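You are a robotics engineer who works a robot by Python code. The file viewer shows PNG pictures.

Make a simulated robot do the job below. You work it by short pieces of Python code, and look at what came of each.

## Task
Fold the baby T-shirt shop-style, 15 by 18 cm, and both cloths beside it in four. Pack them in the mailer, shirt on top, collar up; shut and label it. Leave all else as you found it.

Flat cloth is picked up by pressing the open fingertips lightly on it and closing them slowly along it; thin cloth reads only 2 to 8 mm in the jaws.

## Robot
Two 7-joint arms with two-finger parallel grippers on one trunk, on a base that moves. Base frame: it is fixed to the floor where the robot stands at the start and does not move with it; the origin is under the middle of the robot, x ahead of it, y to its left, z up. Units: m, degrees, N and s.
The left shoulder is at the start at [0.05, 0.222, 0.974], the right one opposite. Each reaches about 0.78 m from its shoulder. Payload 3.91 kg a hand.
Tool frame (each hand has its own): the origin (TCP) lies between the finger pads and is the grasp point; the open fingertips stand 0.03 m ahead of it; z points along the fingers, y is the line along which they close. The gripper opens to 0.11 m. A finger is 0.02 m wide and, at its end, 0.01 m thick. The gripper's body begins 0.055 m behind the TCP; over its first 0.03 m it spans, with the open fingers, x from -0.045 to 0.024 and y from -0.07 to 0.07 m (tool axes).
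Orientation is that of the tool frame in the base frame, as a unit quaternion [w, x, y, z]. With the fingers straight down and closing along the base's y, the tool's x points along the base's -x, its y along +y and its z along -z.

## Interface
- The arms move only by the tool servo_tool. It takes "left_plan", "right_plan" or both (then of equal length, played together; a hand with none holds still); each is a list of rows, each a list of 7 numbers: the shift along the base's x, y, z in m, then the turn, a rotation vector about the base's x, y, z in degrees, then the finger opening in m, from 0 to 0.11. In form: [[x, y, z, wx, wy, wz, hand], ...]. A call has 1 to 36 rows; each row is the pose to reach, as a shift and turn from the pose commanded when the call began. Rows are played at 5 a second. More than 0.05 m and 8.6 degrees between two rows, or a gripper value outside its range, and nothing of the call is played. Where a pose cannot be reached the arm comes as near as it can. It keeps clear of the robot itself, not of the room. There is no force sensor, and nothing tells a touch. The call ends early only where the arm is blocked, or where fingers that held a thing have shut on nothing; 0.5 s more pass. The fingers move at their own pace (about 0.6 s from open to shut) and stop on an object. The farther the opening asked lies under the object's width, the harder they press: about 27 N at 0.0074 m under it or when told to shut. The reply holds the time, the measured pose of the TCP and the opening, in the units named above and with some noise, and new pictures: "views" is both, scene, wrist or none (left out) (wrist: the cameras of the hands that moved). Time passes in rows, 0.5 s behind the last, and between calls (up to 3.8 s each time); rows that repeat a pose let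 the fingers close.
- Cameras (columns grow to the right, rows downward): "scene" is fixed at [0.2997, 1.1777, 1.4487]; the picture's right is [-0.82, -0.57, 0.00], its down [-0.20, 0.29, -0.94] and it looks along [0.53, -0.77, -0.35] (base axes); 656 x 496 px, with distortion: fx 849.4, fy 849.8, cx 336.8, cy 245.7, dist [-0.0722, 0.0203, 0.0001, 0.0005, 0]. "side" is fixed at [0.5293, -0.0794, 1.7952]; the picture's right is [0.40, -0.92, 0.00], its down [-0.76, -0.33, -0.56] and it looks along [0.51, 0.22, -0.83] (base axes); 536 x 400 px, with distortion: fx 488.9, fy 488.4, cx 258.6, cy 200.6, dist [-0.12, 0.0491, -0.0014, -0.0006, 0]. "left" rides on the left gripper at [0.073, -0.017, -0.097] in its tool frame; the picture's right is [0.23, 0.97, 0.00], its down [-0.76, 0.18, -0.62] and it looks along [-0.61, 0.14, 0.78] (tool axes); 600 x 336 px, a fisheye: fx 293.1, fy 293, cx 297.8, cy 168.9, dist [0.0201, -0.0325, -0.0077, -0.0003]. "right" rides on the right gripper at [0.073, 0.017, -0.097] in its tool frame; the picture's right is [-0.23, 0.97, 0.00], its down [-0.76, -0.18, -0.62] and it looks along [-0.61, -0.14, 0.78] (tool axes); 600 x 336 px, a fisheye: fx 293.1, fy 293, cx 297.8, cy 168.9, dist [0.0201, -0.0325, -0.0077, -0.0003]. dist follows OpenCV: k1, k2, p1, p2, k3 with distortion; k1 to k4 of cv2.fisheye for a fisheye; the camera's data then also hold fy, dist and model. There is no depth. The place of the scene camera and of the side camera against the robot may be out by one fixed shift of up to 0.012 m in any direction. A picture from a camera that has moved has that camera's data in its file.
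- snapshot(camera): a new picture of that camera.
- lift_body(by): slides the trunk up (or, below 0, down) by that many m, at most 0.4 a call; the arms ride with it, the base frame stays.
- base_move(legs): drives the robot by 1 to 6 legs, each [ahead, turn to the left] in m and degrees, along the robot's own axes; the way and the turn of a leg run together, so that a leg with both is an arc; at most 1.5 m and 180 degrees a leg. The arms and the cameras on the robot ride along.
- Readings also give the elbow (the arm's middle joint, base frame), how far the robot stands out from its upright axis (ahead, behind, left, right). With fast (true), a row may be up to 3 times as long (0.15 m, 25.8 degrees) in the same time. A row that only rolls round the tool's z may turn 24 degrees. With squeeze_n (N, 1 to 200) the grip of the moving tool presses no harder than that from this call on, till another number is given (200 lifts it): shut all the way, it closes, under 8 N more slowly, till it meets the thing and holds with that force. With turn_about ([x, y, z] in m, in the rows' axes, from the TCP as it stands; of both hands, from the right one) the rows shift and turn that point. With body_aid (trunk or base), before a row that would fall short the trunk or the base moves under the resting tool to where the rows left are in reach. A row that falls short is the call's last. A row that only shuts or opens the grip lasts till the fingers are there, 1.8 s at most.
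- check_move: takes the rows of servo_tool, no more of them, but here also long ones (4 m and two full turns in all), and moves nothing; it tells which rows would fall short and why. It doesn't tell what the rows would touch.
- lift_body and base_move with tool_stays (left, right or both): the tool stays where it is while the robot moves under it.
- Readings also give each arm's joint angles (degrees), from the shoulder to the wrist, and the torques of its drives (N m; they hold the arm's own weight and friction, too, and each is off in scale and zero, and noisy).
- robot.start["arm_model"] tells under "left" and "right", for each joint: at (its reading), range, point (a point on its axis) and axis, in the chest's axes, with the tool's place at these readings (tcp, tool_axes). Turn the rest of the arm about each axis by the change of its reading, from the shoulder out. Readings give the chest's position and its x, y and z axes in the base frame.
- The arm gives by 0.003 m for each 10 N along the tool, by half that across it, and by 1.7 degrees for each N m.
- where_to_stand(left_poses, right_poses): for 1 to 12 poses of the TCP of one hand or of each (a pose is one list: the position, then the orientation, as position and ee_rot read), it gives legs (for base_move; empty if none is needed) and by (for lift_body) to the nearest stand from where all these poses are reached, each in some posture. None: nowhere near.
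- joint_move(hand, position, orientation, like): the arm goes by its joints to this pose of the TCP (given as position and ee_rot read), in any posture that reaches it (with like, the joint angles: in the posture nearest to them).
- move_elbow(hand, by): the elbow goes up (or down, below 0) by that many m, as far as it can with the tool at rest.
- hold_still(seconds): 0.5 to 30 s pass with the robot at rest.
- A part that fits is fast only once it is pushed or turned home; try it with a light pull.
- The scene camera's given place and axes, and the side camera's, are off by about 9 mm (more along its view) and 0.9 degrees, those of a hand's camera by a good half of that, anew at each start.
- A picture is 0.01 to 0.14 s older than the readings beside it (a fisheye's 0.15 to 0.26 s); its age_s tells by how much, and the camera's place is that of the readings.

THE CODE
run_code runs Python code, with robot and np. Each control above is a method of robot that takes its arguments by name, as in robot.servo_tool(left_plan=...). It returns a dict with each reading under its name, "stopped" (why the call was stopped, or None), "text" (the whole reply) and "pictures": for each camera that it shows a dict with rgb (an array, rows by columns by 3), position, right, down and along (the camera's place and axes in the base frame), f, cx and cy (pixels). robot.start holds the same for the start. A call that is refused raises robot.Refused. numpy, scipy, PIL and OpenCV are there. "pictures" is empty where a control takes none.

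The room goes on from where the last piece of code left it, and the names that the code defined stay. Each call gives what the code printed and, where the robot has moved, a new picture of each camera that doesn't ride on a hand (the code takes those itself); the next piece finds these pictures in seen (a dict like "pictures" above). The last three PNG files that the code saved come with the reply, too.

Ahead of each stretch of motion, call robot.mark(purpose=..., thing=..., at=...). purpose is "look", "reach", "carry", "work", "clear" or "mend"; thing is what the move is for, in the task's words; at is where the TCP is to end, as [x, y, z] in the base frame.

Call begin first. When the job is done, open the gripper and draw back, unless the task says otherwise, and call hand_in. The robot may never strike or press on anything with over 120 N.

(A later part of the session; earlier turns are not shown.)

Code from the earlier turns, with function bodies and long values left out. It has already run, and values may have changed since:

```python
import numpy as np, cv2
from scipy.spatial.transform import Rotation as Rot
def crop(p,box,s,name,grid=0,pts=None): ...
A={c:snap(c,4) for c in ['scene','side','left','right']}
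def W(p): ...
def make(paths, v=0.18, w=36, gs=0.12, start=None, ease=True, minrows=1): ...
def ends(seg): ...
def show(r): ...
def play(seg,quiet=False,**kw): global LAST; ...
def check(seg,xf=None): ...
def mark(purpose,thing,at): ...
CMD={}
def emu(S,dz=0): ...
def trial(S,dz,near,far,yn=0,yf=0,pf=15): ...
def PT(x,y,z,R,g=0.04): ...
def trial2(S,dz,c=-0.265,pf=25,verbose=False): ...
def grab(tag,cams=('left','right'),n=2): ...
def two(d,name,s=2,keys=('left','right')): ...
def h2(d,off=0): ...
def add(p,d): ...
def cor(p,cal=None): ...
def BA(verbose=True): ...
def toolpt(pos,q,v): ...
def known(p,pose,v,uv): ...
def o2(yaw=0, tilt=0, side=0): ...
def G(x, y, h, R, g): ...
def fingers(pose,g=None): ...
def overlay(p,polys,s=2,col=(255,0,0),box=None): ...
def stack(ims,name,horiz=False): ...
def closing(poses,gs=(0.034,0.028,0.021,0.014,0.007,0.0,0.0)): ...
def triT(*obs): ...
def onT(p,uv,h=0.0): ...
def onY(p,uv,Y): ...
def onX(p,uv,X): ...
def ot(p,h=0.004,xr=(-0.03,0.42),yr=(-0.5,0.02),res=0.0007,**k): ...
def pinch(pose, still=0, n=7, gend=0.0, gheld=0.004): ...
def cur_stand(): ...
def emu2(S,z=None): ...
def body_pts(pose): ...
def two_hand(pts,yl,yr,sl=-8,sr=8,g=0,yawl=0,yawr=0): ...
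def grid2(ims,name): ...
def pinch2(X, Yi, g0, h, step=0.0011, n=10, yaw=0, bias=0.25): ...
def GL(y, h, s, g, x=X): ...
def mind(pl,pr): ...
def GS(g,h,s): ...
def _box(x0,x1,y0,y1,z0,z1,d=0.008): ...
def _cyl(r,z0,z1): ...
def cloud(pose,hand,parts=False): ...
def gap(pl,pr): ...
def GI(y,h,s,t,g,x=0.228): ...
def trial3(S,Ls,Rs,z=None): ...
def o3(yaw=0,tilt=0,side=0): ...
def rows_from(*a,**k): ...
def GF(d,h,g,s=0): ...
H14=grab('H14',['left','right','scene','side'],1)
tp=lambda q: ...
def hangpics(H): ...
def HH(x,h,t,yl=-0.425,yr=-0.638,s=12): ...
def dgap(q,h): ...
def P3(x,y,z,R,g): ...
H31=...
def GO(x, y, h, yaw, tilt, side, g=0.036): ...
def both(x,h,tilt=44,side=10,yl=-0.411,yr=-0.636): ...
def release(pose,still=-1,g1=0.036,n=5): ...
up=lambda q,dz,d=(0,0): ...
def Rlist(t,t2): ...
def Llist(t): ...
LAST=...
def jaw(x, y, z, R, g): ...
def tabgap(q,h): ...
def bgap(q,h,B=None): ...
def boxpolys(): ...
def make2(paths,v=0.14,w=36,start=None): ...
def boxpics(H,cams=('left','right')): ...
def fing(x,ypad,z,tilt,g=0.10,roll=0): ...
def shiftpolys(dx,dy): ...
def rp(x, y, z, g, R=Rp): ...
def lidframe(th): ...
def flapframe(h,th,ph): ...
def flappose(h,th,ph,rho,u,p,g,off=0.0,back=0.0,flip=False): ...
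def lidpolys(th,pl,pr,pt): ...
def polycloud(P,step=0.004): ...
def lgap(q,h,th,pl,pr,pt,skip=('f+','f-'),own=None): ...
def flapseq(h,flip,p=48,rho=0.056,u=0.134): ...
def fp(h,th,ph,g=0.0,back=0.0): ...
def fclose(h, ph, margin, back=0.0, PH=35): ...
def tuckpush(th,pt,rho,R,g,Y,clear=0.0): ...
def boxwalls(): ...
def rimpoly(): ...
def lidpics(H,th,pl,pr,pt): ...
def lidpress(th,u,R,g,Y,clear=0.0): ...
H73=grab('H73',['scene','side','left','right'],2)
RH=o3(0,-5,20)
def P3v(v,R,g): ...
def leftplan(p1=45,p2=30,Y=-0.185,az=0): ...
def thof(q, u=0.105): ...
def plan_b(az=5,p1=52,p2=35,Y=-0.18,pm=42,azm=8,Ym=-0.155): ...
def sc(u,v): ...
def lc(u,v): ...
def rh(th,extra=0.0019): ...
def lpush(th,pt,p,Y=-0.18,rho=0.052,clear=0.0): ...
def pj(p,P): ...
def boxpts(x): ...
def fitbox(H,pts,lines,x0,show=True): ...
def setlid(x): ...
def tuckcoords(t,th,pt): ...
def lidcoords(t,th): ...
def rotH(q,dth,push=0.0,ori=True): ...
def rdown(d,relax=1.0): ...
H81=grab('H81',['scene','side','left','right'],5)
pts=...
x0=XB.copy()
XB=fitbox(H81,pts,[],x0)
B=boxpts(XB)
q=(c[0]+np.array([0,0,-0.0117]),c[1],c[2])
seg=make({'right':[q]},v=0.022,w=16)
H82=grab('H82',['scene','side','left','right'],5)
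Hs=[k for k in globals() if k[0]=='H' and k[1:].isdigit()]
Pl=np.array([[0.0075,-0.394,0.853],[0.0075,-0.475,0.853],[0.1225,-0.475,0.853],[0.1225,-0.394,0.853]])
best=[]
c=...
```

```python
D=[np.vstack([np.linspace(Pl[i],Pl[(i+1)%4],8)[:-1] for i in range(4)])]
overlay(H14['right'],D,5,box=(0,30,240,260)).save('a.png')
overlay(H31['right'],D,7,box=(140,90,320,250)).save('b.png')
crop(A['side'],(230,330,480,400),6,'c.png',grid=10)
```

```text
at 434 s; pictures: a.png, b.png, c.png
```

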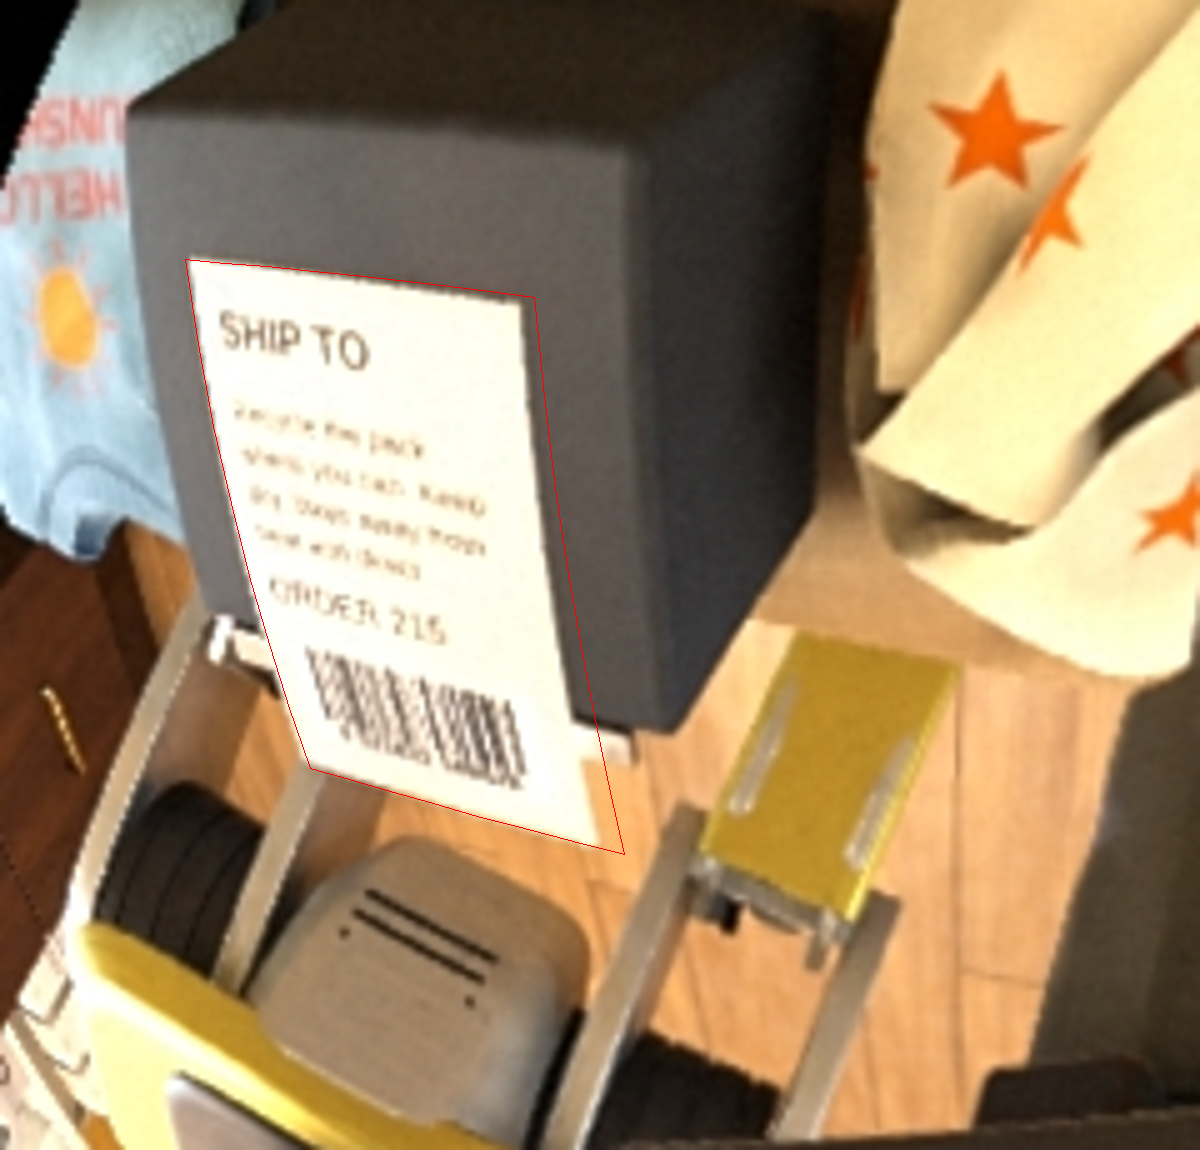

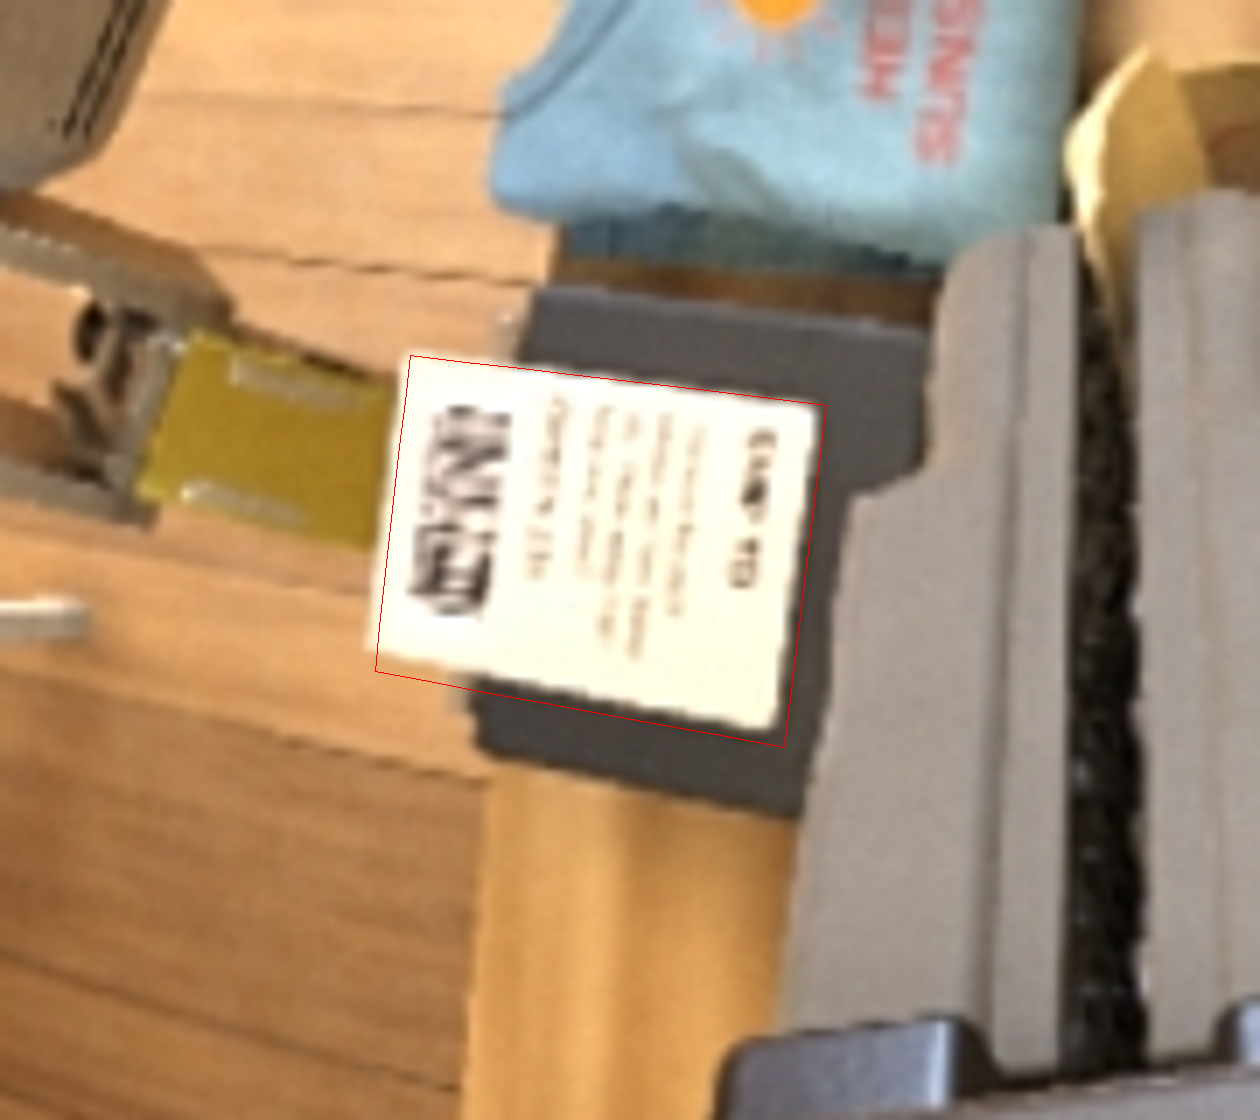

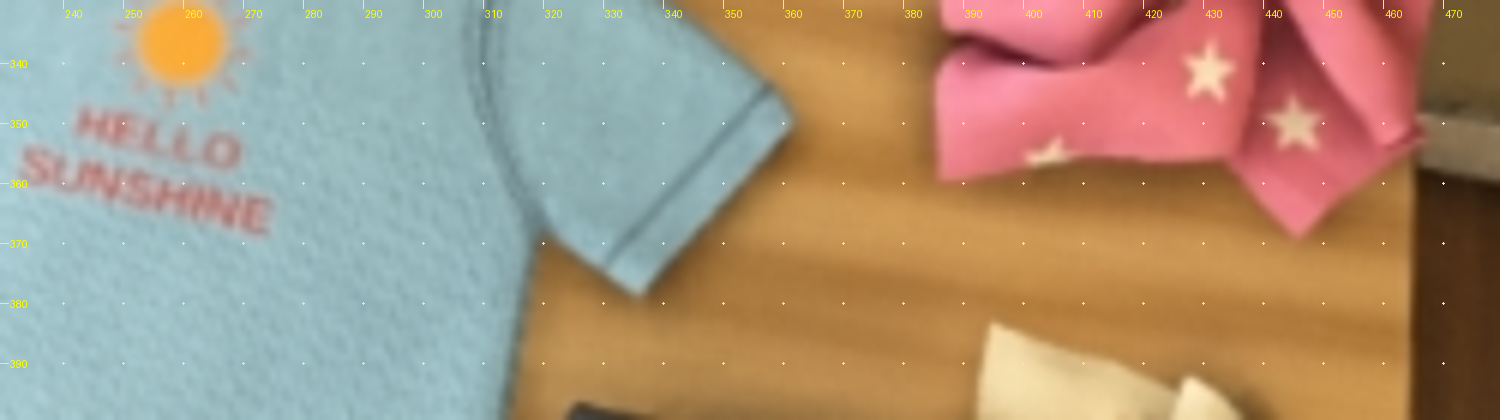

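```python
o14={'FL':(37.6,82),'FR':(104.4,90),'NR':(120,198.6),'NL':(62.4,183.4),'barR':(126.4,153),'barL':(42.6,162)}
o31={'NL':(197.4,140.4),'FL':(257.1,147.6),'FR':(250.4,194.3),'NR':(192,183),'barR':(204.3,190.3),'barL':(210.7,135)}
osc={'NL':(637.3,315.3),'NR':(642.6,298.3),'FL':(567,303.5),'FR':(575.8,287.2),'barL':(621,315.7),'barR':(629,293.3)}
LB={}
for k in o14:
    p,e=triT((H14['right'],np.array(o14[k])-0.4),(H31['right'],np.array(o31[k])-0.4),(H73['scene'],osc[k])); LB[k]=p; print(k,p,e)
def RS(az,cam=1,pitch=0):
    a,p=np.radians(az),np.radians(pitch)
    z=np.array([np.cos(a)*np.cos(p),np.sin(a)*np.cos(p),-np.sin(p)]); x=cam*np.array([-np.sin(a),np.cos(a),0]); return np.c_[x,np.cross(z,x),z]
print(LAST['text'][:1800])
```

```text
FL [ 0.1219 -0.3939  0.8526] [0.4 1.1 0.9]
FR [ 0.1206 -0.4717  0.8526] [0.9 1.5 0.7]
NR [ 0.0059 -0.4695  0.8524] [1.6 2.5 0.9]
NL [ 0.0062 -0.3934  0.8522] [0.4 1.6 1.2]
barR [ 0.0374 -0.4792  0.8461] [18.1  9.1  9.3]
barL [ 0.0328 -0.3786  0.8545] [3.2 3.1 1.9]
t: 434.1
left_position: [0.8035, 0.0877, 0.9345]
left_ee_rot: [0.584, -0.07, 0.807, 0.052]
left_grip_width: 0.0
left_joint angles: [52.4, 30.6, -84.1, 132.6, -14.8, -90.1, 78.5]
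left_joint torques: [6.08, -0.78, 2.13, 2.82, -0.62, 0.14, -0.1]
left_elbow: [0.542, 0.329, 0.95]
right_position: [0.9633, 0.0412, 0.9097]
right_ee_rot: [-0.169, 0.98, 0.092, -0.057]
right_grip_width: 0.0
right_joint angles: [90.7, 20.9, -96.3, 64.2, -70.3, 72.0, 49.8]
right_joint torques: [8.58, 0.85, 2.24, 0.44, -0.21, 0.14, -0.08]
right_elbow: [0.847, -0.269, 1.112]
right joints allow a turn about the tool's z of: [130.0, -220.0]
trunk travel left (down, up): [-0.353, 0.13]
robot x, y, heading: [0.424, -0.1008, 20.6]
stands out: [0.65, 0.29, 0.41, 0.38]
chest position: [0.4234, -0.0979, 1.1113]
chest axes: [[0.935, 0.3546, 0.0003], [-0.3546, 0.935, -0.0001], [-0.0004, 0.0, 1.0]]
at 434 s; pictures: none, as the robot has not moved
```

```python
def chk(hand,poses):
    return check({hand:poses})['text']
ZL=0.8524
for cam in (1,-1):
  for az in (0,15,30,45,60,75,90):
    R=RS(az,cam); z=R[:,2]
    tipg=np.array([0.024,-0.432-0.02*np.sin(np.radians(az)),ZL])
    g=P3v(tipg,R,0.03); pre=P3v(tipg-z*0.05,R,0.03)
    up_=P3(0.36,-0.27,0.96,RH,0.02)
    mid=P3(0.20,-0.50,0.97,RS(70,cam,45),0.03)
    mid2=P3(0.04,-0.54,0.92,RS(max(az,60),cam,15),0.03)
    t=chk('right',[up_,mid,mid2,pre,g])
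    print(cam,az,tabgap(g,'right'),t[:230])
```

```text
1 0 0.0389 right hand would fall short: row 3, 4, 5 (row 3: joint 2, 4, 7 at its end (1 is at the shoulder); short by 0.057 m and 12.0 degrees; no clear posture reaches the last pose from here; it does with the base 0.2 m ahead and 0.0 to th
1 15 0.0389 right hand would fall short: row 3, 4, 5 (row 3: joint 2, 4, 7 at its end (1 is at the shoulder); short by 0.057 m and 12.0 degrees; no clear posture reaches the last pose from here; it does with the base -0.2 m ahead and 0.0 to t
1 30 0.0389 right hand would fall short: row 3, 4, 5 (row 3: joint 2, 4, 7 at its end (1 is at the shoulder); short by 0.057 m and 12.0 degrees; no clear posture reaches the last pose from here; it does with the base 0.2 m ahead and 0.0 to th
1 45 0.0295 right hand would fall short: row 3, 4, 5 (row 3: joint 2, 4, 7 at its end (1 is at the shoulder); short by 0.057 m and 12.0 degrees; another posture of the arm reaches the last pose; with body_aid the robot looks for a place from 
1 60 0.0171 right hand would fall short: row 3, 4, 5 (row 3: joint 2, 4, 7 at its end (1 is at the shoulder); short by 0.057 m and 12.0 degrees; another posture of the arm reaches the last pose; with body_aid the robot looks for a place from 
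1 75 0.0169 right hand would fall short: row 3, 4, 5 (row 3: joint 2, 7 at its end (1 is at the shoulder); short by 0.037 m and 8.0 degrees; another posture of the arm reaches the last pose; with body_aid the robot looks for a place from whic
1 90 0.0169 right hand would fall short: row 3, 4, 5 (row 3: joint 2, 7 at its end (1 is at the shoulder); short by 0.013 m and 3.0 degrees; another posture of the arm reaches the last pose; with body_aid the robot looks for a place from whic
-1 0 0.0389 right hand would fall short: row 4, 5 (row 4: joint 2, 3, 4 at its end (1 is at the shoulder); short by 0.13 m and 47.0 degrees; no clear posture reaches the last pose from here; it does with the base -0.2 m ahead and 0.0 to the l
-1 15 0.0389 right hand would fall short: row 4, 5 (row 4: joint 2, 3 at its end (1 is at the shoulder); short by 0.108 m and 35.0 degrees; no clear posture reaches the last pose from here; it does with the base -0.2 m ahead and 0.0 to the lef
-1 30 0.0389 right hand would fall short: row 4 (row 4: joint 2, 3 at its end (1 is at the shoulder); short by 0.085 m and 22.0 degrees; another posture of the arm reaches the last pose; with body_aid the robot looks for a place from which the
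-1 45 0.0295 every row is in reach
-1 60 0.0171 every row is in reach
-1 75 0.0169 every row is in reach
-1 90 0.0169 every row is in reach
at 434 s; pictures: scene, side
```

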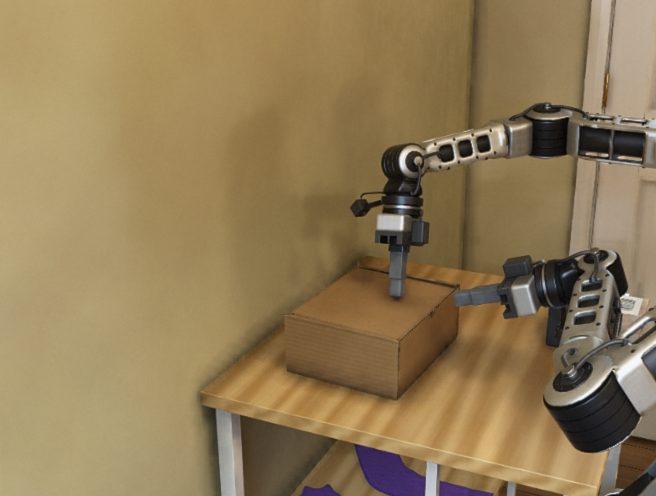

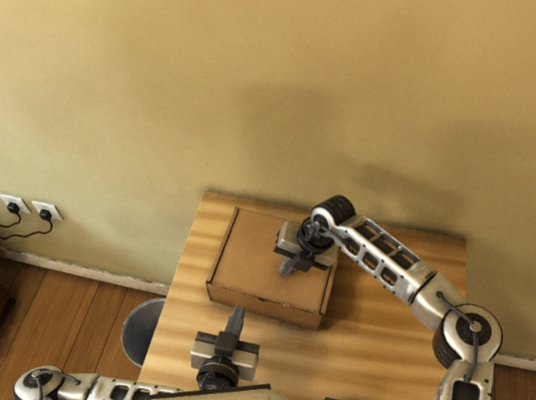

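```python
def RL(beta,pitch=0,phi=0):
    # hand that holds the label at beta; label's long axis at azimuth phi, its far end pitched down
    return Rot.from_euler('z',phi,degrees=True).as_matrix()@Rot.from_euler('y',pitch,degrees=True).as_matrix()@RS(beta,-1)
def dzs(P,dz): return [(q[0]-np.array([0,0,dz]),q[1],q[2]) for q in P]
def labelpath(beta,dz):
    R=RL(beta); xg=0.029-0.01*np.sin(np.radians(beta)); yg=-0.427
    t=tp(CMD['right'])
    way=[P3(0.22,-0.44,0.975,RS(65,-1,48),0.02),P3(0.06,-0.535,0.915,RS(beta+22,-1,14),0.024),P3(-0.002,-0.49,0.862,RS(beta+8,-1,2),0.024),P3(xg-0.006,yg-0.02,ZL,R,0.024),P3(xg,yg,ZL,R,0.024)]
    peel=[P3(xg+d,yg,ZL+h,RL(beta,p),0.0) for h,d,p in ((0.015,0.004,4),(0.04,0.014,10),(0.075,0.036,15),(0.105,0.07,15))]
    carry=[P3(0.22,-0.33,0.985,RL(beta,15,-2),0.0),P3(0.345,-0.225,0.96,RL(beta,15,-4),0.0),P3(0.358,-0.219,0.90,RL(beta,12,-4),0.0)]
    return way,peel,carry
for dz in (0.0,0.08,0.12):
  for beta in (20,30,40):
    w_,p_,c_=labelpath(beta,dz)
    print(dz,beta,chk('right',dzs(w_+p_+c_,dz))[:170])
```

```text
0.0 20 right hand would fall short: row 2, 3, 4, 5, 6, 7, 8, 9, 10, 11, 12 (row 2: joint 4 at its end (1 is at the shoulder); short by 0.178 m and 35.0 degrees; the last pose is
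0.0 30 right hand would fall short: row 2, 3, 4, 5, 6, 7, 8, 9, 10, 11, 12 (row 2: joint 4 at its end (1 is at the shoulder); short by 0.169 m and 29.0 degrees; another posture 
0.0 40 right hand would fall short: row 2, 3, 4, 5, 6, 7, 8, 9, 10, 11 (row 2: joint 4 at its end (1 is at the shoulder); short by 0.152 m and 25.0 degrees; another posture of t
0.08 20 right hand would fall short: row 2, 4, 5, 6, 7, 8, 9, 10, 11, 12 (row 2: joint 4 at its end (1 is at the shoulder); short by 0.149 m and 29.0 degrees; another posture of 
0.08 30 right hand would fall short: row 2, 3, 4, 5, 6, 7, 8, 9, 10, 11, 12 (row 2: joint 2, 3 at its end (1 is at the shoulder); short by 0.005 m and 1.0 degrees; another postur
0.08 40 right hand would fall short: row 9, 10, 11 (row 9: joint 4 at its end (1 is at the shoulder); short by 0.032 m and 0.0 degrees; another posture of the arm reaches the las
0.12 20 right hand would fall short: row 4, 5, 6, 7, 8, 9, 10, 11, 12 (row 4: the arm would meet the robot's body; short by 0.022 m and 3.0 degrees; another posture of the arm re
0.12 30 right hand would fall short: row 4, 5, 6, 7, 8, 9, 10, 11, 12 (row 4: the arm would meet the robot's body; short by 0.006 m and 1.0 degrees; another posture of the arm re
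0.12 40 right hand would fall short: row 5, 6, 7, 8, 9, 10, 11, 12 (row 5: the arm would meet the robot's body; short by 0.012 m and 0.0 degrees; another posture of the arm reach
at 434 s; pictures: scene, side
```

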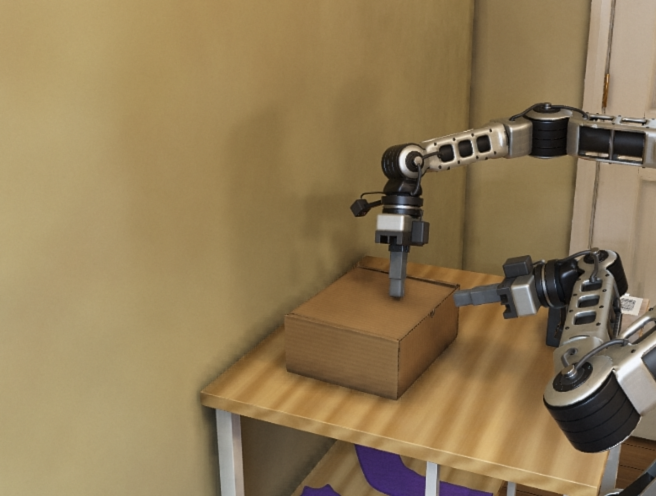

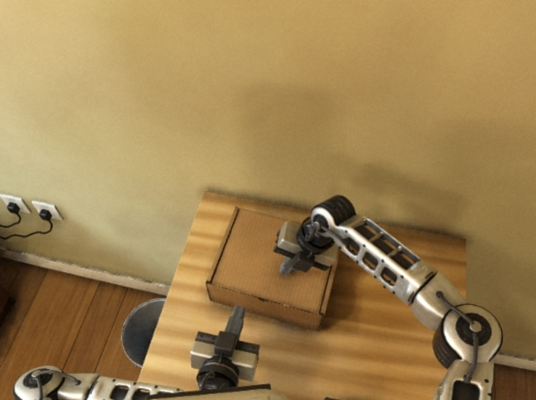

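```python
c=CMD['right']
q1=(c[0]+np.array([0,0,0.012]),c[1],c[2]); q2=(c[0]+np.array([0.004,0.003,0.032]),c[1],c[2])
seg=make({'right':[q1,q2]},v=0.035,w=16)
print(len(seg['right']))
mark('clear','mailer lid',tp(q2))
r=play(seg)
H83=grab('H83',['scene','side','left','right'],5)
crop(H83['scene'],(280,225,475,410),7,'a.png',grid=10)
crop(H83['left'],(30,0,500,210),3.3,'b.png',grid=20)
crop(H83['side'],(190,200,345,345),8,'c.png',grid=10)
```

```text
6
left tcp [ 0.2298 -0.1854  0.9344] tip [ 0.2583 -0.1853  0.925 ] err mm [ 0.3 -0.4  0.1] 0.3deg grip 0.0 q [52.4, 30.6, -84.1, 132.6, -14.8, -90.1, 78.5] tau [6.15, -0.69, 2.16, 2.48, -0.6, 0.13, -0.06]
right tcp [ 0.3829 -0.2564  0.9413] tip [ 0.3803 -0.2462  0.9132] err mm [ 0.3 -0.3  0.4] 0.3deg grip 0.0 q [93.5, 19.8, -95.0, 62.3, -68.9, 75.6, 49.9] tau [9.66, 0.67, 3.42, 0.35, 0.01, -0.12, -0.01]
t 435.7 stopped None chest [-0.1769 -0.3015  1.1112]
at 436 s; pictures: scene, side, a.png, b.png, c.png
```

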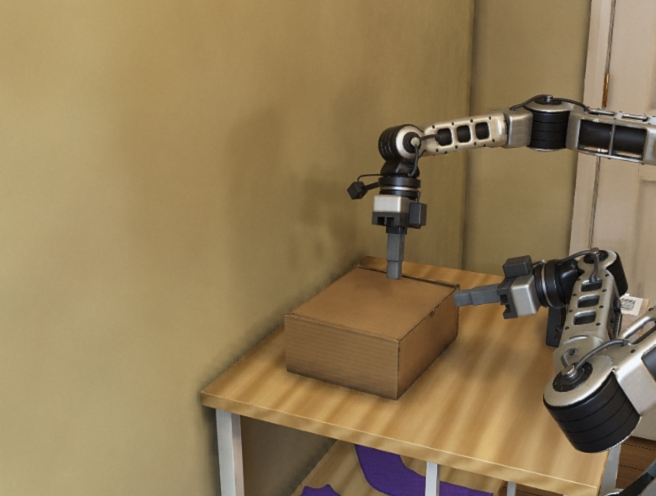

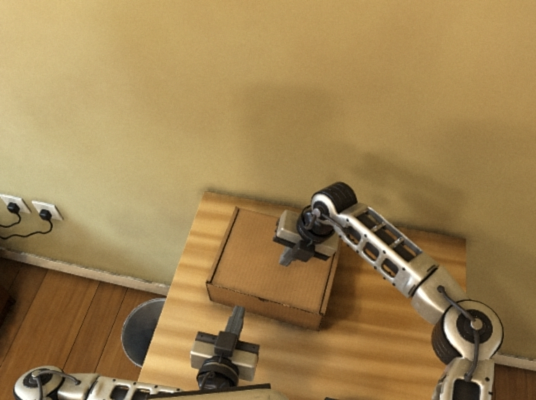

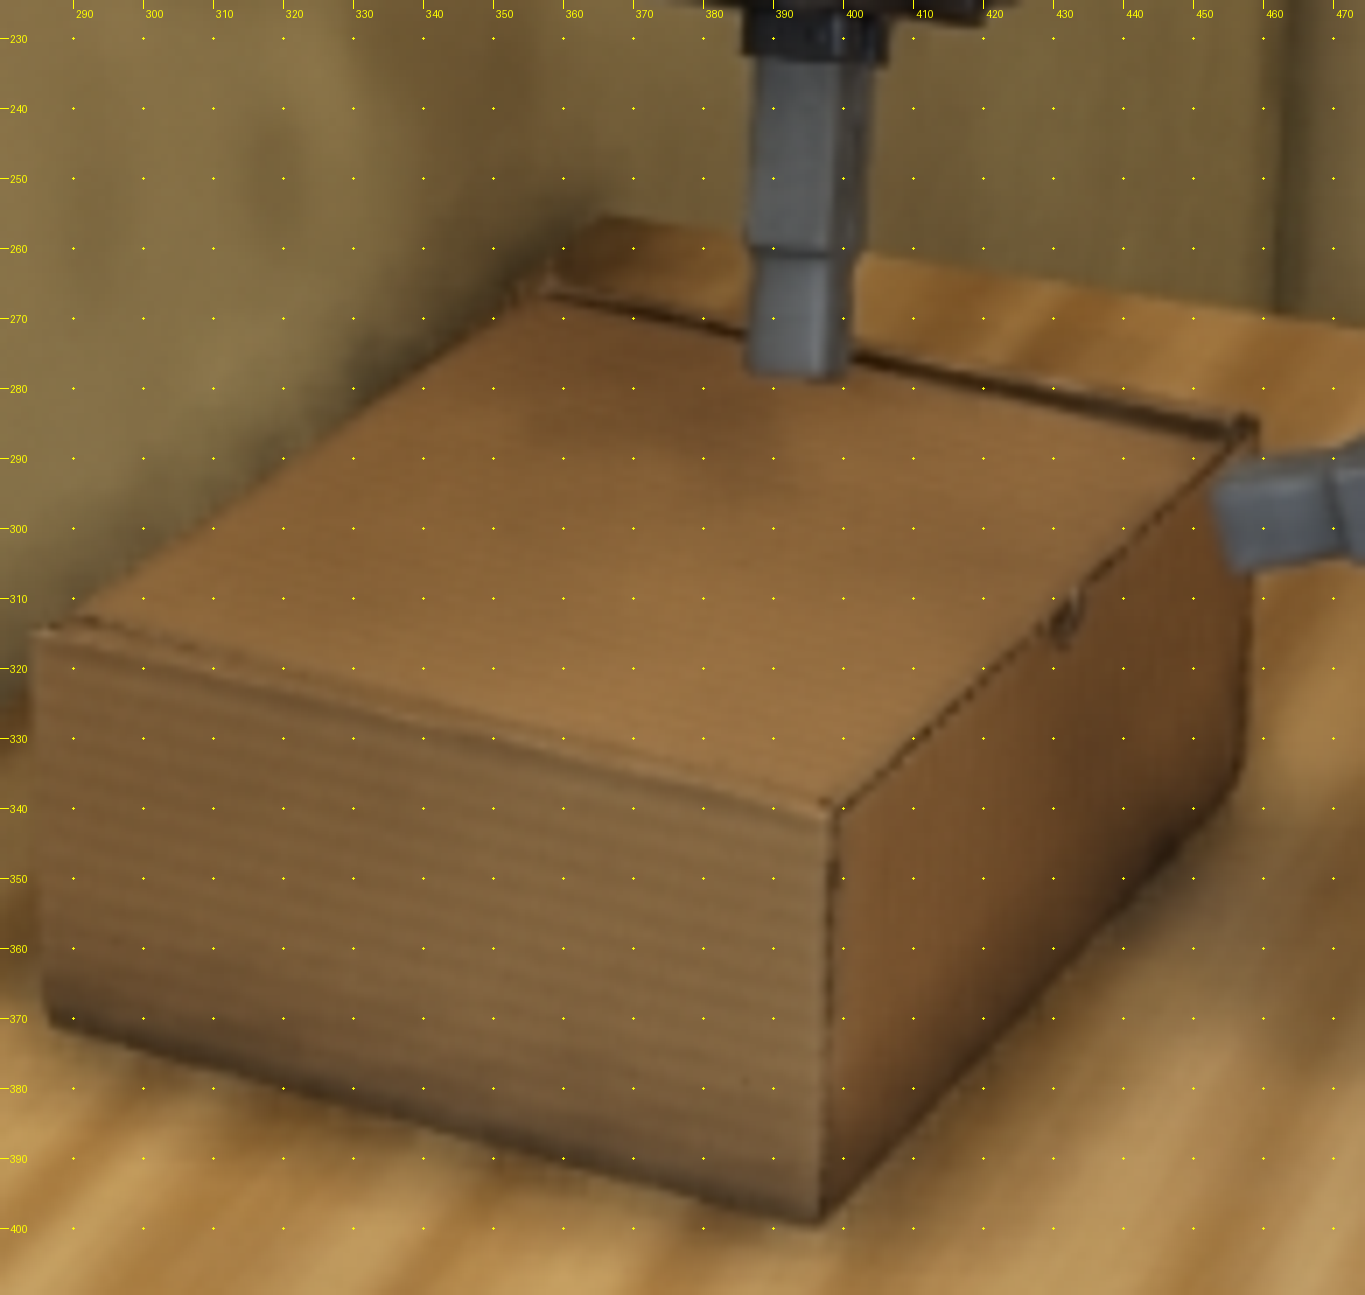

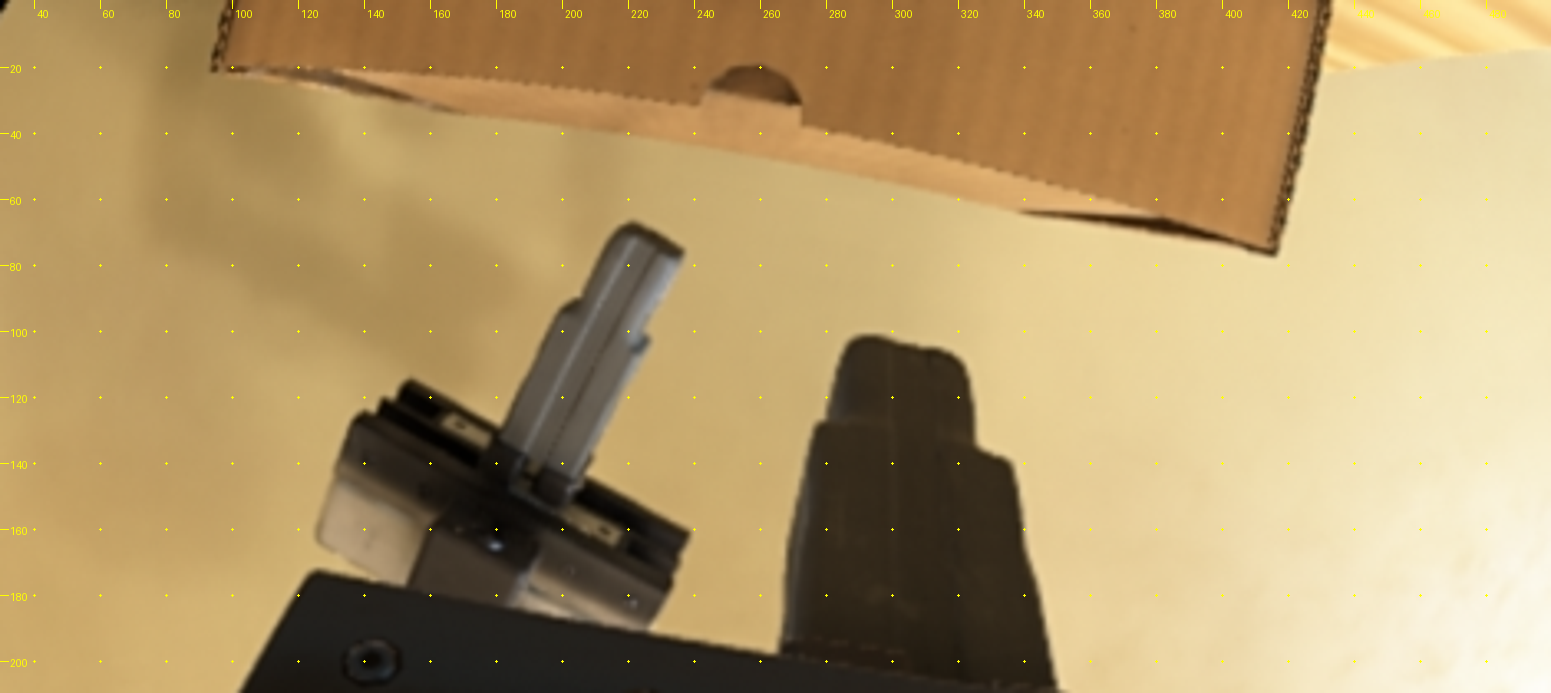

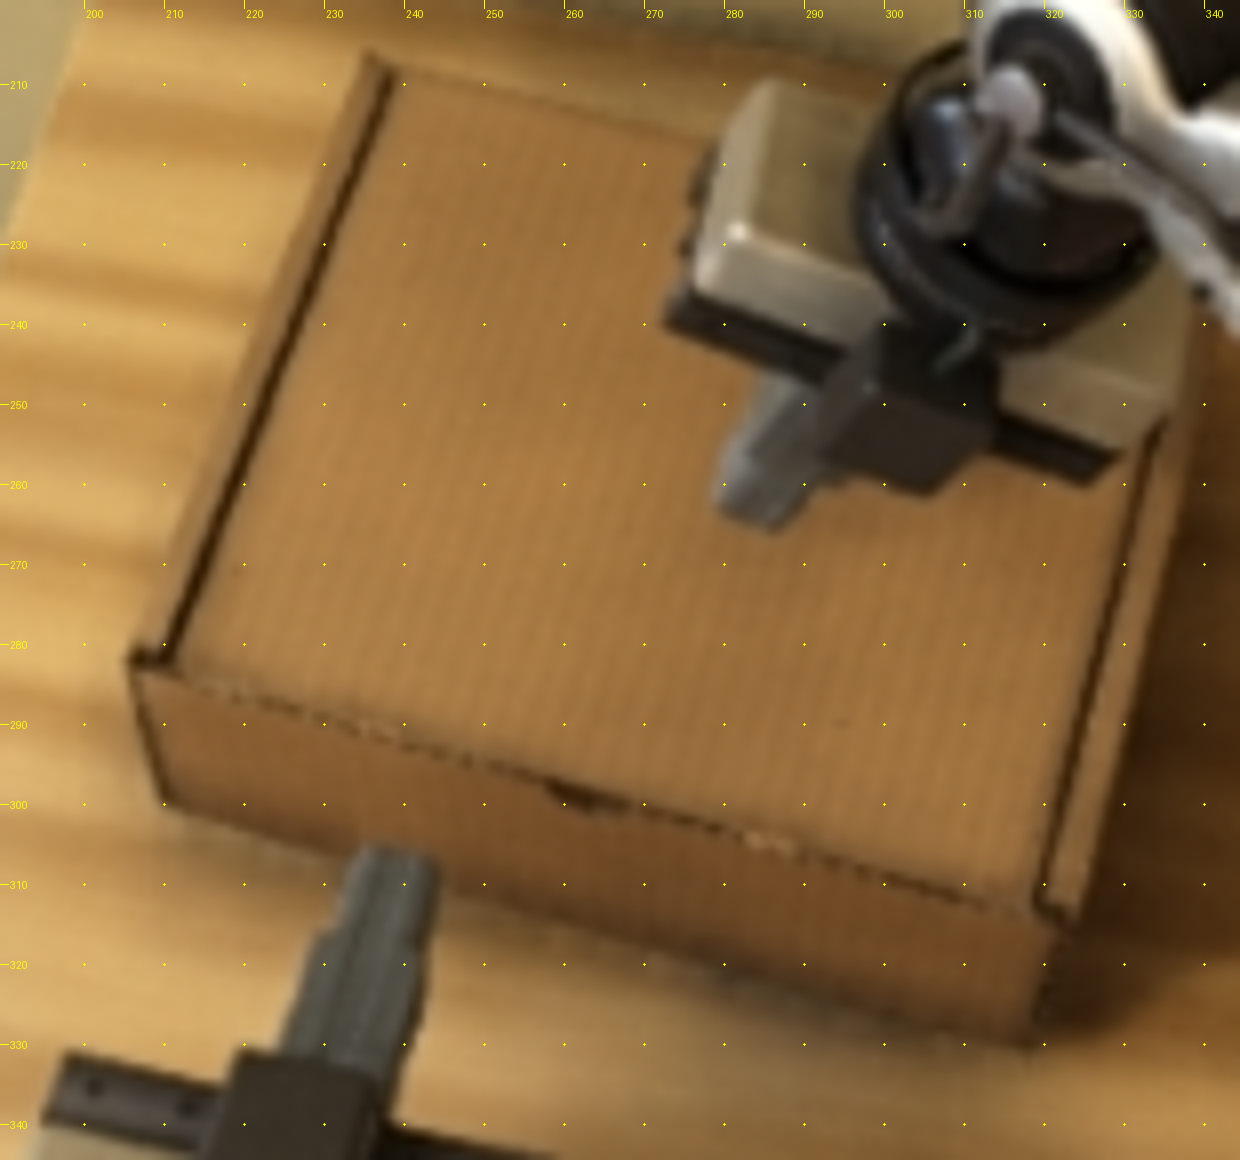

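```python
def RL(beta,pitch=0,phi=0,cam=1,fp_=0):
    # hand that holds the label at beta; label's long axis at azimuth phi, its far end pitched down
    return Rot.from_euler('z',phi,degrees=True).as_matrix()@Rot.from_euler('y',pitch,degrees=True).as_matrix()@RS(beta,cam,fp_)
def slerpR(A_,B_,t): return (Rot.from_rotvec(Rot.from_matrix(B_@A_.T).as_rotvec()*t)).as_matrix()@A_
def labelpathL(beta,cam,d=0.04):
    R=RL(beta,cam=cam); xg=0.019; yg=-0.3934-d; R0=CMD['left'][1]
    way=[P3(0.17,-0.27,0.915,slerpR(R0,R,0.45),0.012),P3(0.06,-0.335,0.875,slerpR(R0,R,0.85),0.024),P3(xg,-0.372,ZL,R,0.024),P3(xg,yg,ZL,R,0.024)]
    peel=[P3(xg+dd,yg,ZL+h,RL(beta,p,0,cam),0.0) for h,dd,p in ((0.015,0.004,5),(0.04,0.014,15),(0.075,0.036,25),(0.105,0.07,25))]
    carry=[P3(0.23,-0.37,0.985,RL(beta,20,45,cam),0.0),P3(0.37,-0.285,0.96,RL(beta,18,86,cam),0.0),P3(0.378,-0.275,0.90,RL(beta,10,86,cam),0.0)]
    return way,peel,carry
for cam in (1,-1):
  for beta in (-90,-80):
    w_,p_,c_=labelpathL(beta,cam)
    print(cam,beta,tabgap(w_[-1],'left'),dgap(w_[-1],'left'),chk('left',w_+p_+c_)[:220])
```

```text
1 -90 0.0169 0.0 every row is in reach
1 -80 0.0169 0.0 every row is in reach
-1 -90 0.0169 0.0 left hand would fall short: row 4 (row 4: the arm would meet the robot's body; short by 0.031 m and 0.0 degrees; another posture of the arm reaches the last pose; with body_aid the robot looks for a place from which the 
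-1 -80 0.0169 0.0 left hand would fall short: row 3, 4, 5, 6, 7 (row 3: the arm would meet the robot's body; short by 0.046 m and 13.0 degrees; another posture of the arm reaches the last pose; with body_aid the robot looks for a place fr
at 436 s; pictures: scene, side
```

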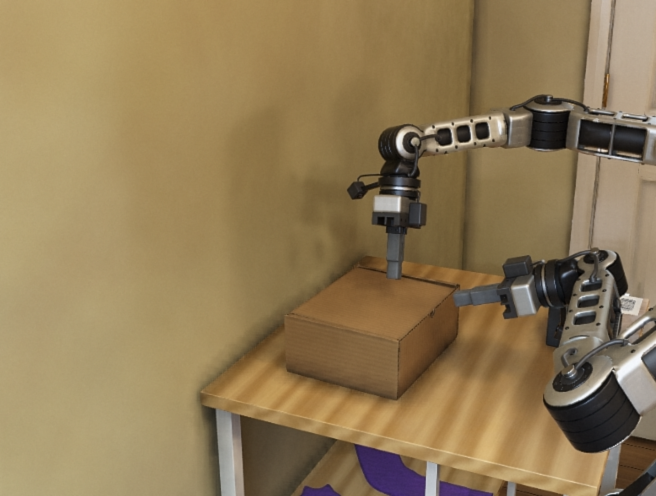

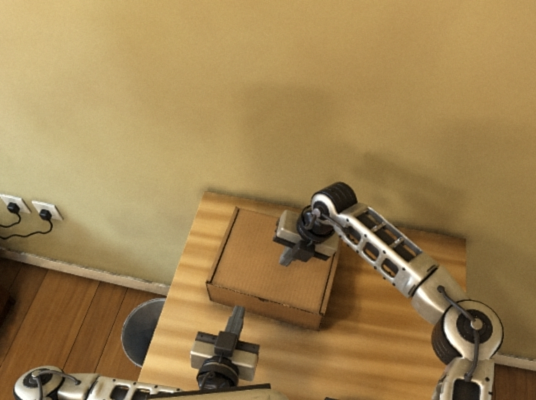

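```python
def h14(u,v): return np.array([u/5-0.4,30+v/5-0.4])
def h31(u,v): return np.array([140+u/7-0.43,90+v/7-0.43])
print('NLtop',triT((H14['right'],h14(207,610)),(H31['right'],h31(530,287)),(H73['scene'],(614,317.5))))
print('NRtop',triT((H14['right'],h14(668,730)),(H31['right'],h31(477,745))))
print('FLtop',triT((H14['right'],h14(128,110)),(H73['scene'],(549,306.5))))
print('FRtop',triT((H14['right'],h14(635,150)),(H73['scene'],(563,282))))
print('barL',triT((H14['right'],h14(212,660)),(H73['scene'],(621,315.7))))
print('barR',triT((H14['right'],h14(632,765)),(H73['scene'],(629,293.3))))
PRN={'body':(np.array([0.039,-0.492,0.78]),np.array([0.147,-0.373,0.852])),'bar':(np.array([0.031,-0.483,0.846]),np.array([0.041,-0.380,0.852]))}
def mailerboxes():
    H,eu,en,ey=lidframe(0); out={}
    for i,a in enumerate(np.linspace(-0.123,0.123,13)[:-1]):
        c=np.array([H+eu*b+ey*(a+d) for b in (0,0.195) for d in (0,0.0205)]); out['m%d'%i]=(np.r_[c[:,:2].min(0),0.78],np.r_[c[:,:2].max(0),0.8825])
    return out
MB=mailerboxes()
R=RL(-88); R0=CMD['left'][1]
way=[P3(0.17,-0.27,0.915,slerpR(R0,R,0.45),0.014),P3(0.055,-0.33,0.872,slerpR(R0,R,0.87),0.026),P3(0.017,-0.366,ZL+0.0005,R,0.026)]
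seg=make({'left':way},v=0.16,w=38)
print(len(seg['left']),check(seg)['text'])
for a in seg['left']: print(np.round(tp(a),3),gap(a,CMD['right'])[0],tabgap(a,'left'),bgap(a,'left',PRN),bgap(a,'left',MB)[:2])
```

```text
NLtop (array([ 0.0411, -0.3729,  0.8506]), array([1.2, 2.2, 1.1]))
NRtop (array([ 0.0393, -0.4888,  0.8503]), array([0.8, 0.8]))
FLtop (array([ 0.1492, -0.376 ,  0.8496]), array([0.3, 0.3]))
FRtop (array([ 0.1468, -0.4922,  0.8508]), array([0.8, 0.8]))
barL (array([ 0.032 , -0.3738,  0.8544]), array([0.6, 0.6]))
barR (array([ 0.0312, -0.4808,  0.8524]), array([0.4, 0.4]))
19 every row is in reach
[ 0.254 -0.191  0.925] 0.119 0.0844 (0.1501, 'rail', 'body') (0.064, 'f-')
[ 0.245 -0.202  0.925] 0.1257 0.0725 (0.1417, 'rail', 'body') (0.0706, 'f-')
[ 0.235 -0.213  0.925] 0.1324 0.0613 (0.1352, 'rail', 'body') (0.0775, 'f+')
[ 0.225 -0.223  0.924] 0.1381 0.0511 (0.13, 'rail', 'body') (0.0846, 'f+')
[ 0.214 -0.234  0.923] 0.1453 0.042 (0.126, 'rail', 'body') (0.0922, 'f+')
[ 0.203 -0.244  0.921] 0.154 0.0325 (0.1216, 'rail', 'body') (0.1005, 'f+')
[ 0.19  -0.254  0.919] 0.1639 0.0244 (0.1167, 'rail', 'body') (0.1095, 'f+')
[ 0.178 -0.264  0.917] 0.1749 0.018 (0.1115, 'rail', 'body') (0.119, 'f+')
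[ 0.165 -0.274  0.914] 0.1849 0.0134 (0.1019, 'f-', 'body') (0.1294, 'f+')
[ 0.151 -0.282  0.91 ] 0.1957 0.0102 (0.092, 'f-', 'body') (0.1406, 'f+')
[ 0.136 -0.289  0.905] 0.2079 0.0083 (0.0828, 'f-', 'body') (0.1529, 'f+')
[ 0.121 -0.296  0.9  ] 0.2214 0.0079 (0.0737, 'f-', 'body') (0.166, 'f+')
[ 0.105 -0.303  0.894] 0.2363 0.0089 (0.0648, 'f-', 'body') (0.1798, 'f+')
[ 0.09  -0.311  0.887] 0.2523 0.0097 (0.056, 'f-', 'body') (0.1836, 'cam')
[ 0.074 -0.319  0.88 ] 0.2665 0.0065 (0.0472, 'f-', 'body') (0.1841, 'cam')
[ 0.058 -0.328  0.873] 0.2651 0.0063 (0.0388, 'f-', 'body') (0.1857, 'cam')
[ 0.041 -0.341  0.866] 0.2648 0.009 (0.0297, 'f-', 'body') (0.188, 'cam')
[ 0.025 -0.357  0.857] 0.2666 0.0144 (0.0164, 'f-', 'body') (0.1917, 'cam')
[ 0.017 -0.366  0.853] 0.2684 0.0174 (0.0141, 'f-', 'body') (0.1939, 'cam')
at 436 s; pictures: scene, side
```

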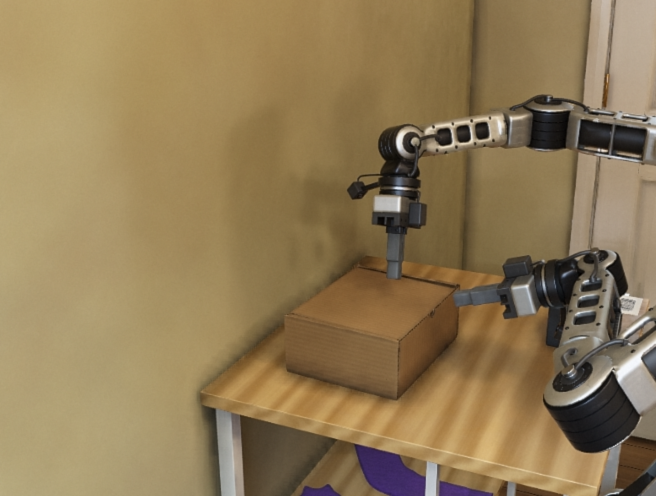

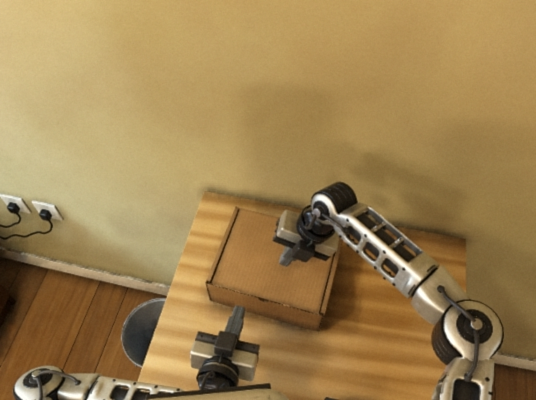

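```python
def RQ(az,pitch,roll):
    a,p,r_=np.radians([az,pitch,roll])
    z=np.array([np.cos(a)*np.cos(p),np.sin(a)*np.cos(p),-np.sin(p)]); l=np.array([-np.sin(a),np.cos(a),0]); dn=np.cross(l,z)
    x=np.cos(r_)*dn+np.sin(r_)*l; return np.c_[x,np.cross(z,x),z]
print(np.abs(RQ(0,18,0)-o2(0,72,0)).max(),np.abs(RQ(-88,0,90)-RL(-88)).max())
way=[P3(0.205,-0.255,0.918,RQ(-27,14,30),0.010),P3(0.125,-0.305,0.900,RQ(-56,10,62),0.02),P3(0.050,-0.335,0.872,RQ(-79,4,84),0.026),P3(0.017,-0.366,ZL+0.0005,RL(-88),0.026)]
seg=make({'left':way},v=0.16,w=38)
print(len(seg['left']),check(seg)['text'])
for a in seg['left']: print(np.round(tp(a),3),gap(a,CMD['right'])[0],tabgap(a,'left'),bgap(a,'left',PRN),bgap(a,'left',MB)[:2])
```

```text
1.1102230246251565e-16 6.123233995736766e-17
20 every row is in reach
[ 0.255 -0.191  0.925] 0.1177 0.0874 (0.1509, 'rail', 'body') (0.0634, 'f-')
[ 0.248 -0.204  0.925] 0.123 0.0815 (0.1442, 'rail', 'body') (0.0686, 'f+')
[ 0.24  -0.216  0.924] 0.1276 0.0767 (0.1396, 'rail', 'body') (0.0738, 'f+')
[ 0.231 -0.227  0.923] 0.1305 0.0731 (0.1365, 'rail', 'body') (0.0788, 'f+')
[ 0.222 -0.238  0.921] 0.1354 0.0706 (0.1345, 'rail', 'body') (0.085, 'f+')
[ 0.212 -0.248  0.92 ] 0.1417 0.0693 (0.1321, 'rail', 'body') (0.0909, 'f+')
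[ 0.202 -0.257  0.918] 0.149 0.0682 (0.1256, 'f-', 'body') (0.0982, 'f+')
[ 0.192 -0.266  0.916] 0.1575 0.065 (0.1158, 'f-', 'body') (0.1056, 'f+')
[ 0.18  -0.274  0.914] 0.1675 0.0629 (0.1046, 'f-', 'body') (0.1144, 'f+')
[ 0.168 -0.282  0.912] 0.1782 0.0619 (0.0946, 'f-', 'body') (0.1237, 'f+')
[ 0.155 -0.289  0.909] 0.1878 0.062 (0.0864, 'f-', 'body') (0.134, 'f+')
[ 0.142 -0.297  0.905] 0.1987 0.0631 (0.0786, 'f-', 'body') (0.145, 'f+')
[ 0.128 -0.303  0.901] 0.2112 0.0651 (0.071, 'f-', 'body') (0.1568, 'f+')
[ 0.114 -0.31   0.897] 0.225 0.0635 (0.0639, 'f-', 'body') (0.17, 'f+')
[ 0.099 -0.316  0.893] 0.2406 0.0611 (0.0575, 'f-', 'body') (0.1798, 'cam')
[ 0.083 -0.321  0.887] 0.2541 0.0552 (0.051, 'f-', 'body') (0.1801, 'cam')
[ 0.066 -0.327  0.88 ] 0.2544 0.0475 (0.044, 'f-', 'body') (0.1816, 'cam')
[ 0.048 -0.336  0.871] 0.2569 0.0392 (0.036, 'f-', 'body') (0.1852, 'cam')
[ 0.028 -0.355  0.86 ] 0.2637 0.0252 (0.0196, 'f-', 'body') (0.1905, 'cam')
[ 0.017 -0.366  0.853] 0.2684 0.0174 (0.0141, 'f-', 'body') (0.1939, 'cam')
at 436 s; pictures: scene, side
```

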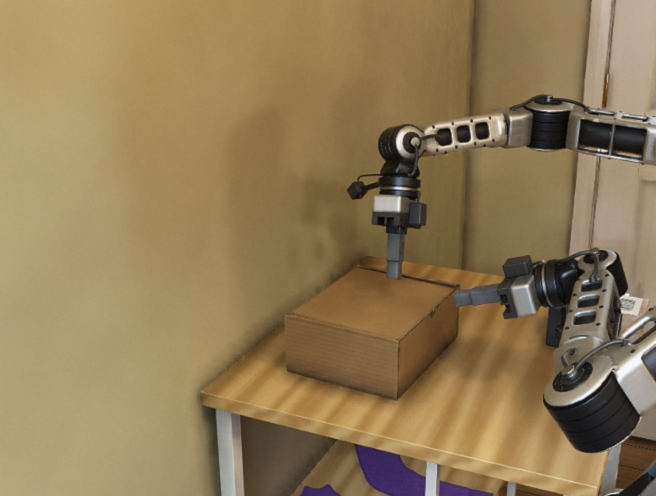

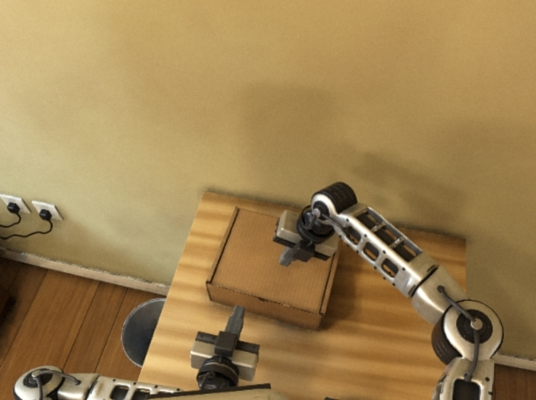

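```python
way[-1]=P3(0.017,-0.366,ZL+0.001,RQ(-88,2,90),0.026)
seg=make({'left':way},v=0.16,w=38)
print(len(seg['left']),check(seg)['text'])
mark('reach','label',tp(way[-1]))
r=play(seg)
H84=grab('H84',['scene','side','left','right'],5)
Pl=np.array([LB[k] for k in ('NL','NR','FR','FL')])
D=[np.vstack([np.linspace(Pl[i],Pl[(i+1)%4],8)[:-1] for i in range(4)])]
overlay(H84['left'],D,2.6).save('a.png')
crop(H84['left'],(170,0,430,200),6,'b.png',grid=10)
crop(H84['scene'],(500,250,656,420),8,'c.png',grid=10)
```

```text
20 every row is in reach
left tcp [ 0.0162 -0.3362  0.8545] tip [ 0.0173 -0.3661  0.8535] err mm [ 0.2 -0.1  0.1] 0.3deg grip 0.025 q [65.3, 31.9, -125.8, 122.8, -112.1, -24.2, 66.3] tau [5.35, -0.55, 1.56, 3.51, 0.11, -0.62, -0.17]
right tcp [ 0.3827 -0.2562  0.9412] tip [ 0.3801 -0.246   0.9131] err mm [ 0.1 -0.1  0.3] 0.3deg grip 0.0 q [93.5, 19.8, -95.0, 62.3, -68.9, 75.6, 50.0] tau [9.31, 1.03, 3.13, 0.53, 0.07, -0.11, -0.05]
t 440.2 stopped None chest [-0.1771 -0.3014  1.1106]
at 440 s; pictures: scene, side, a.png, b.png, c.png
```

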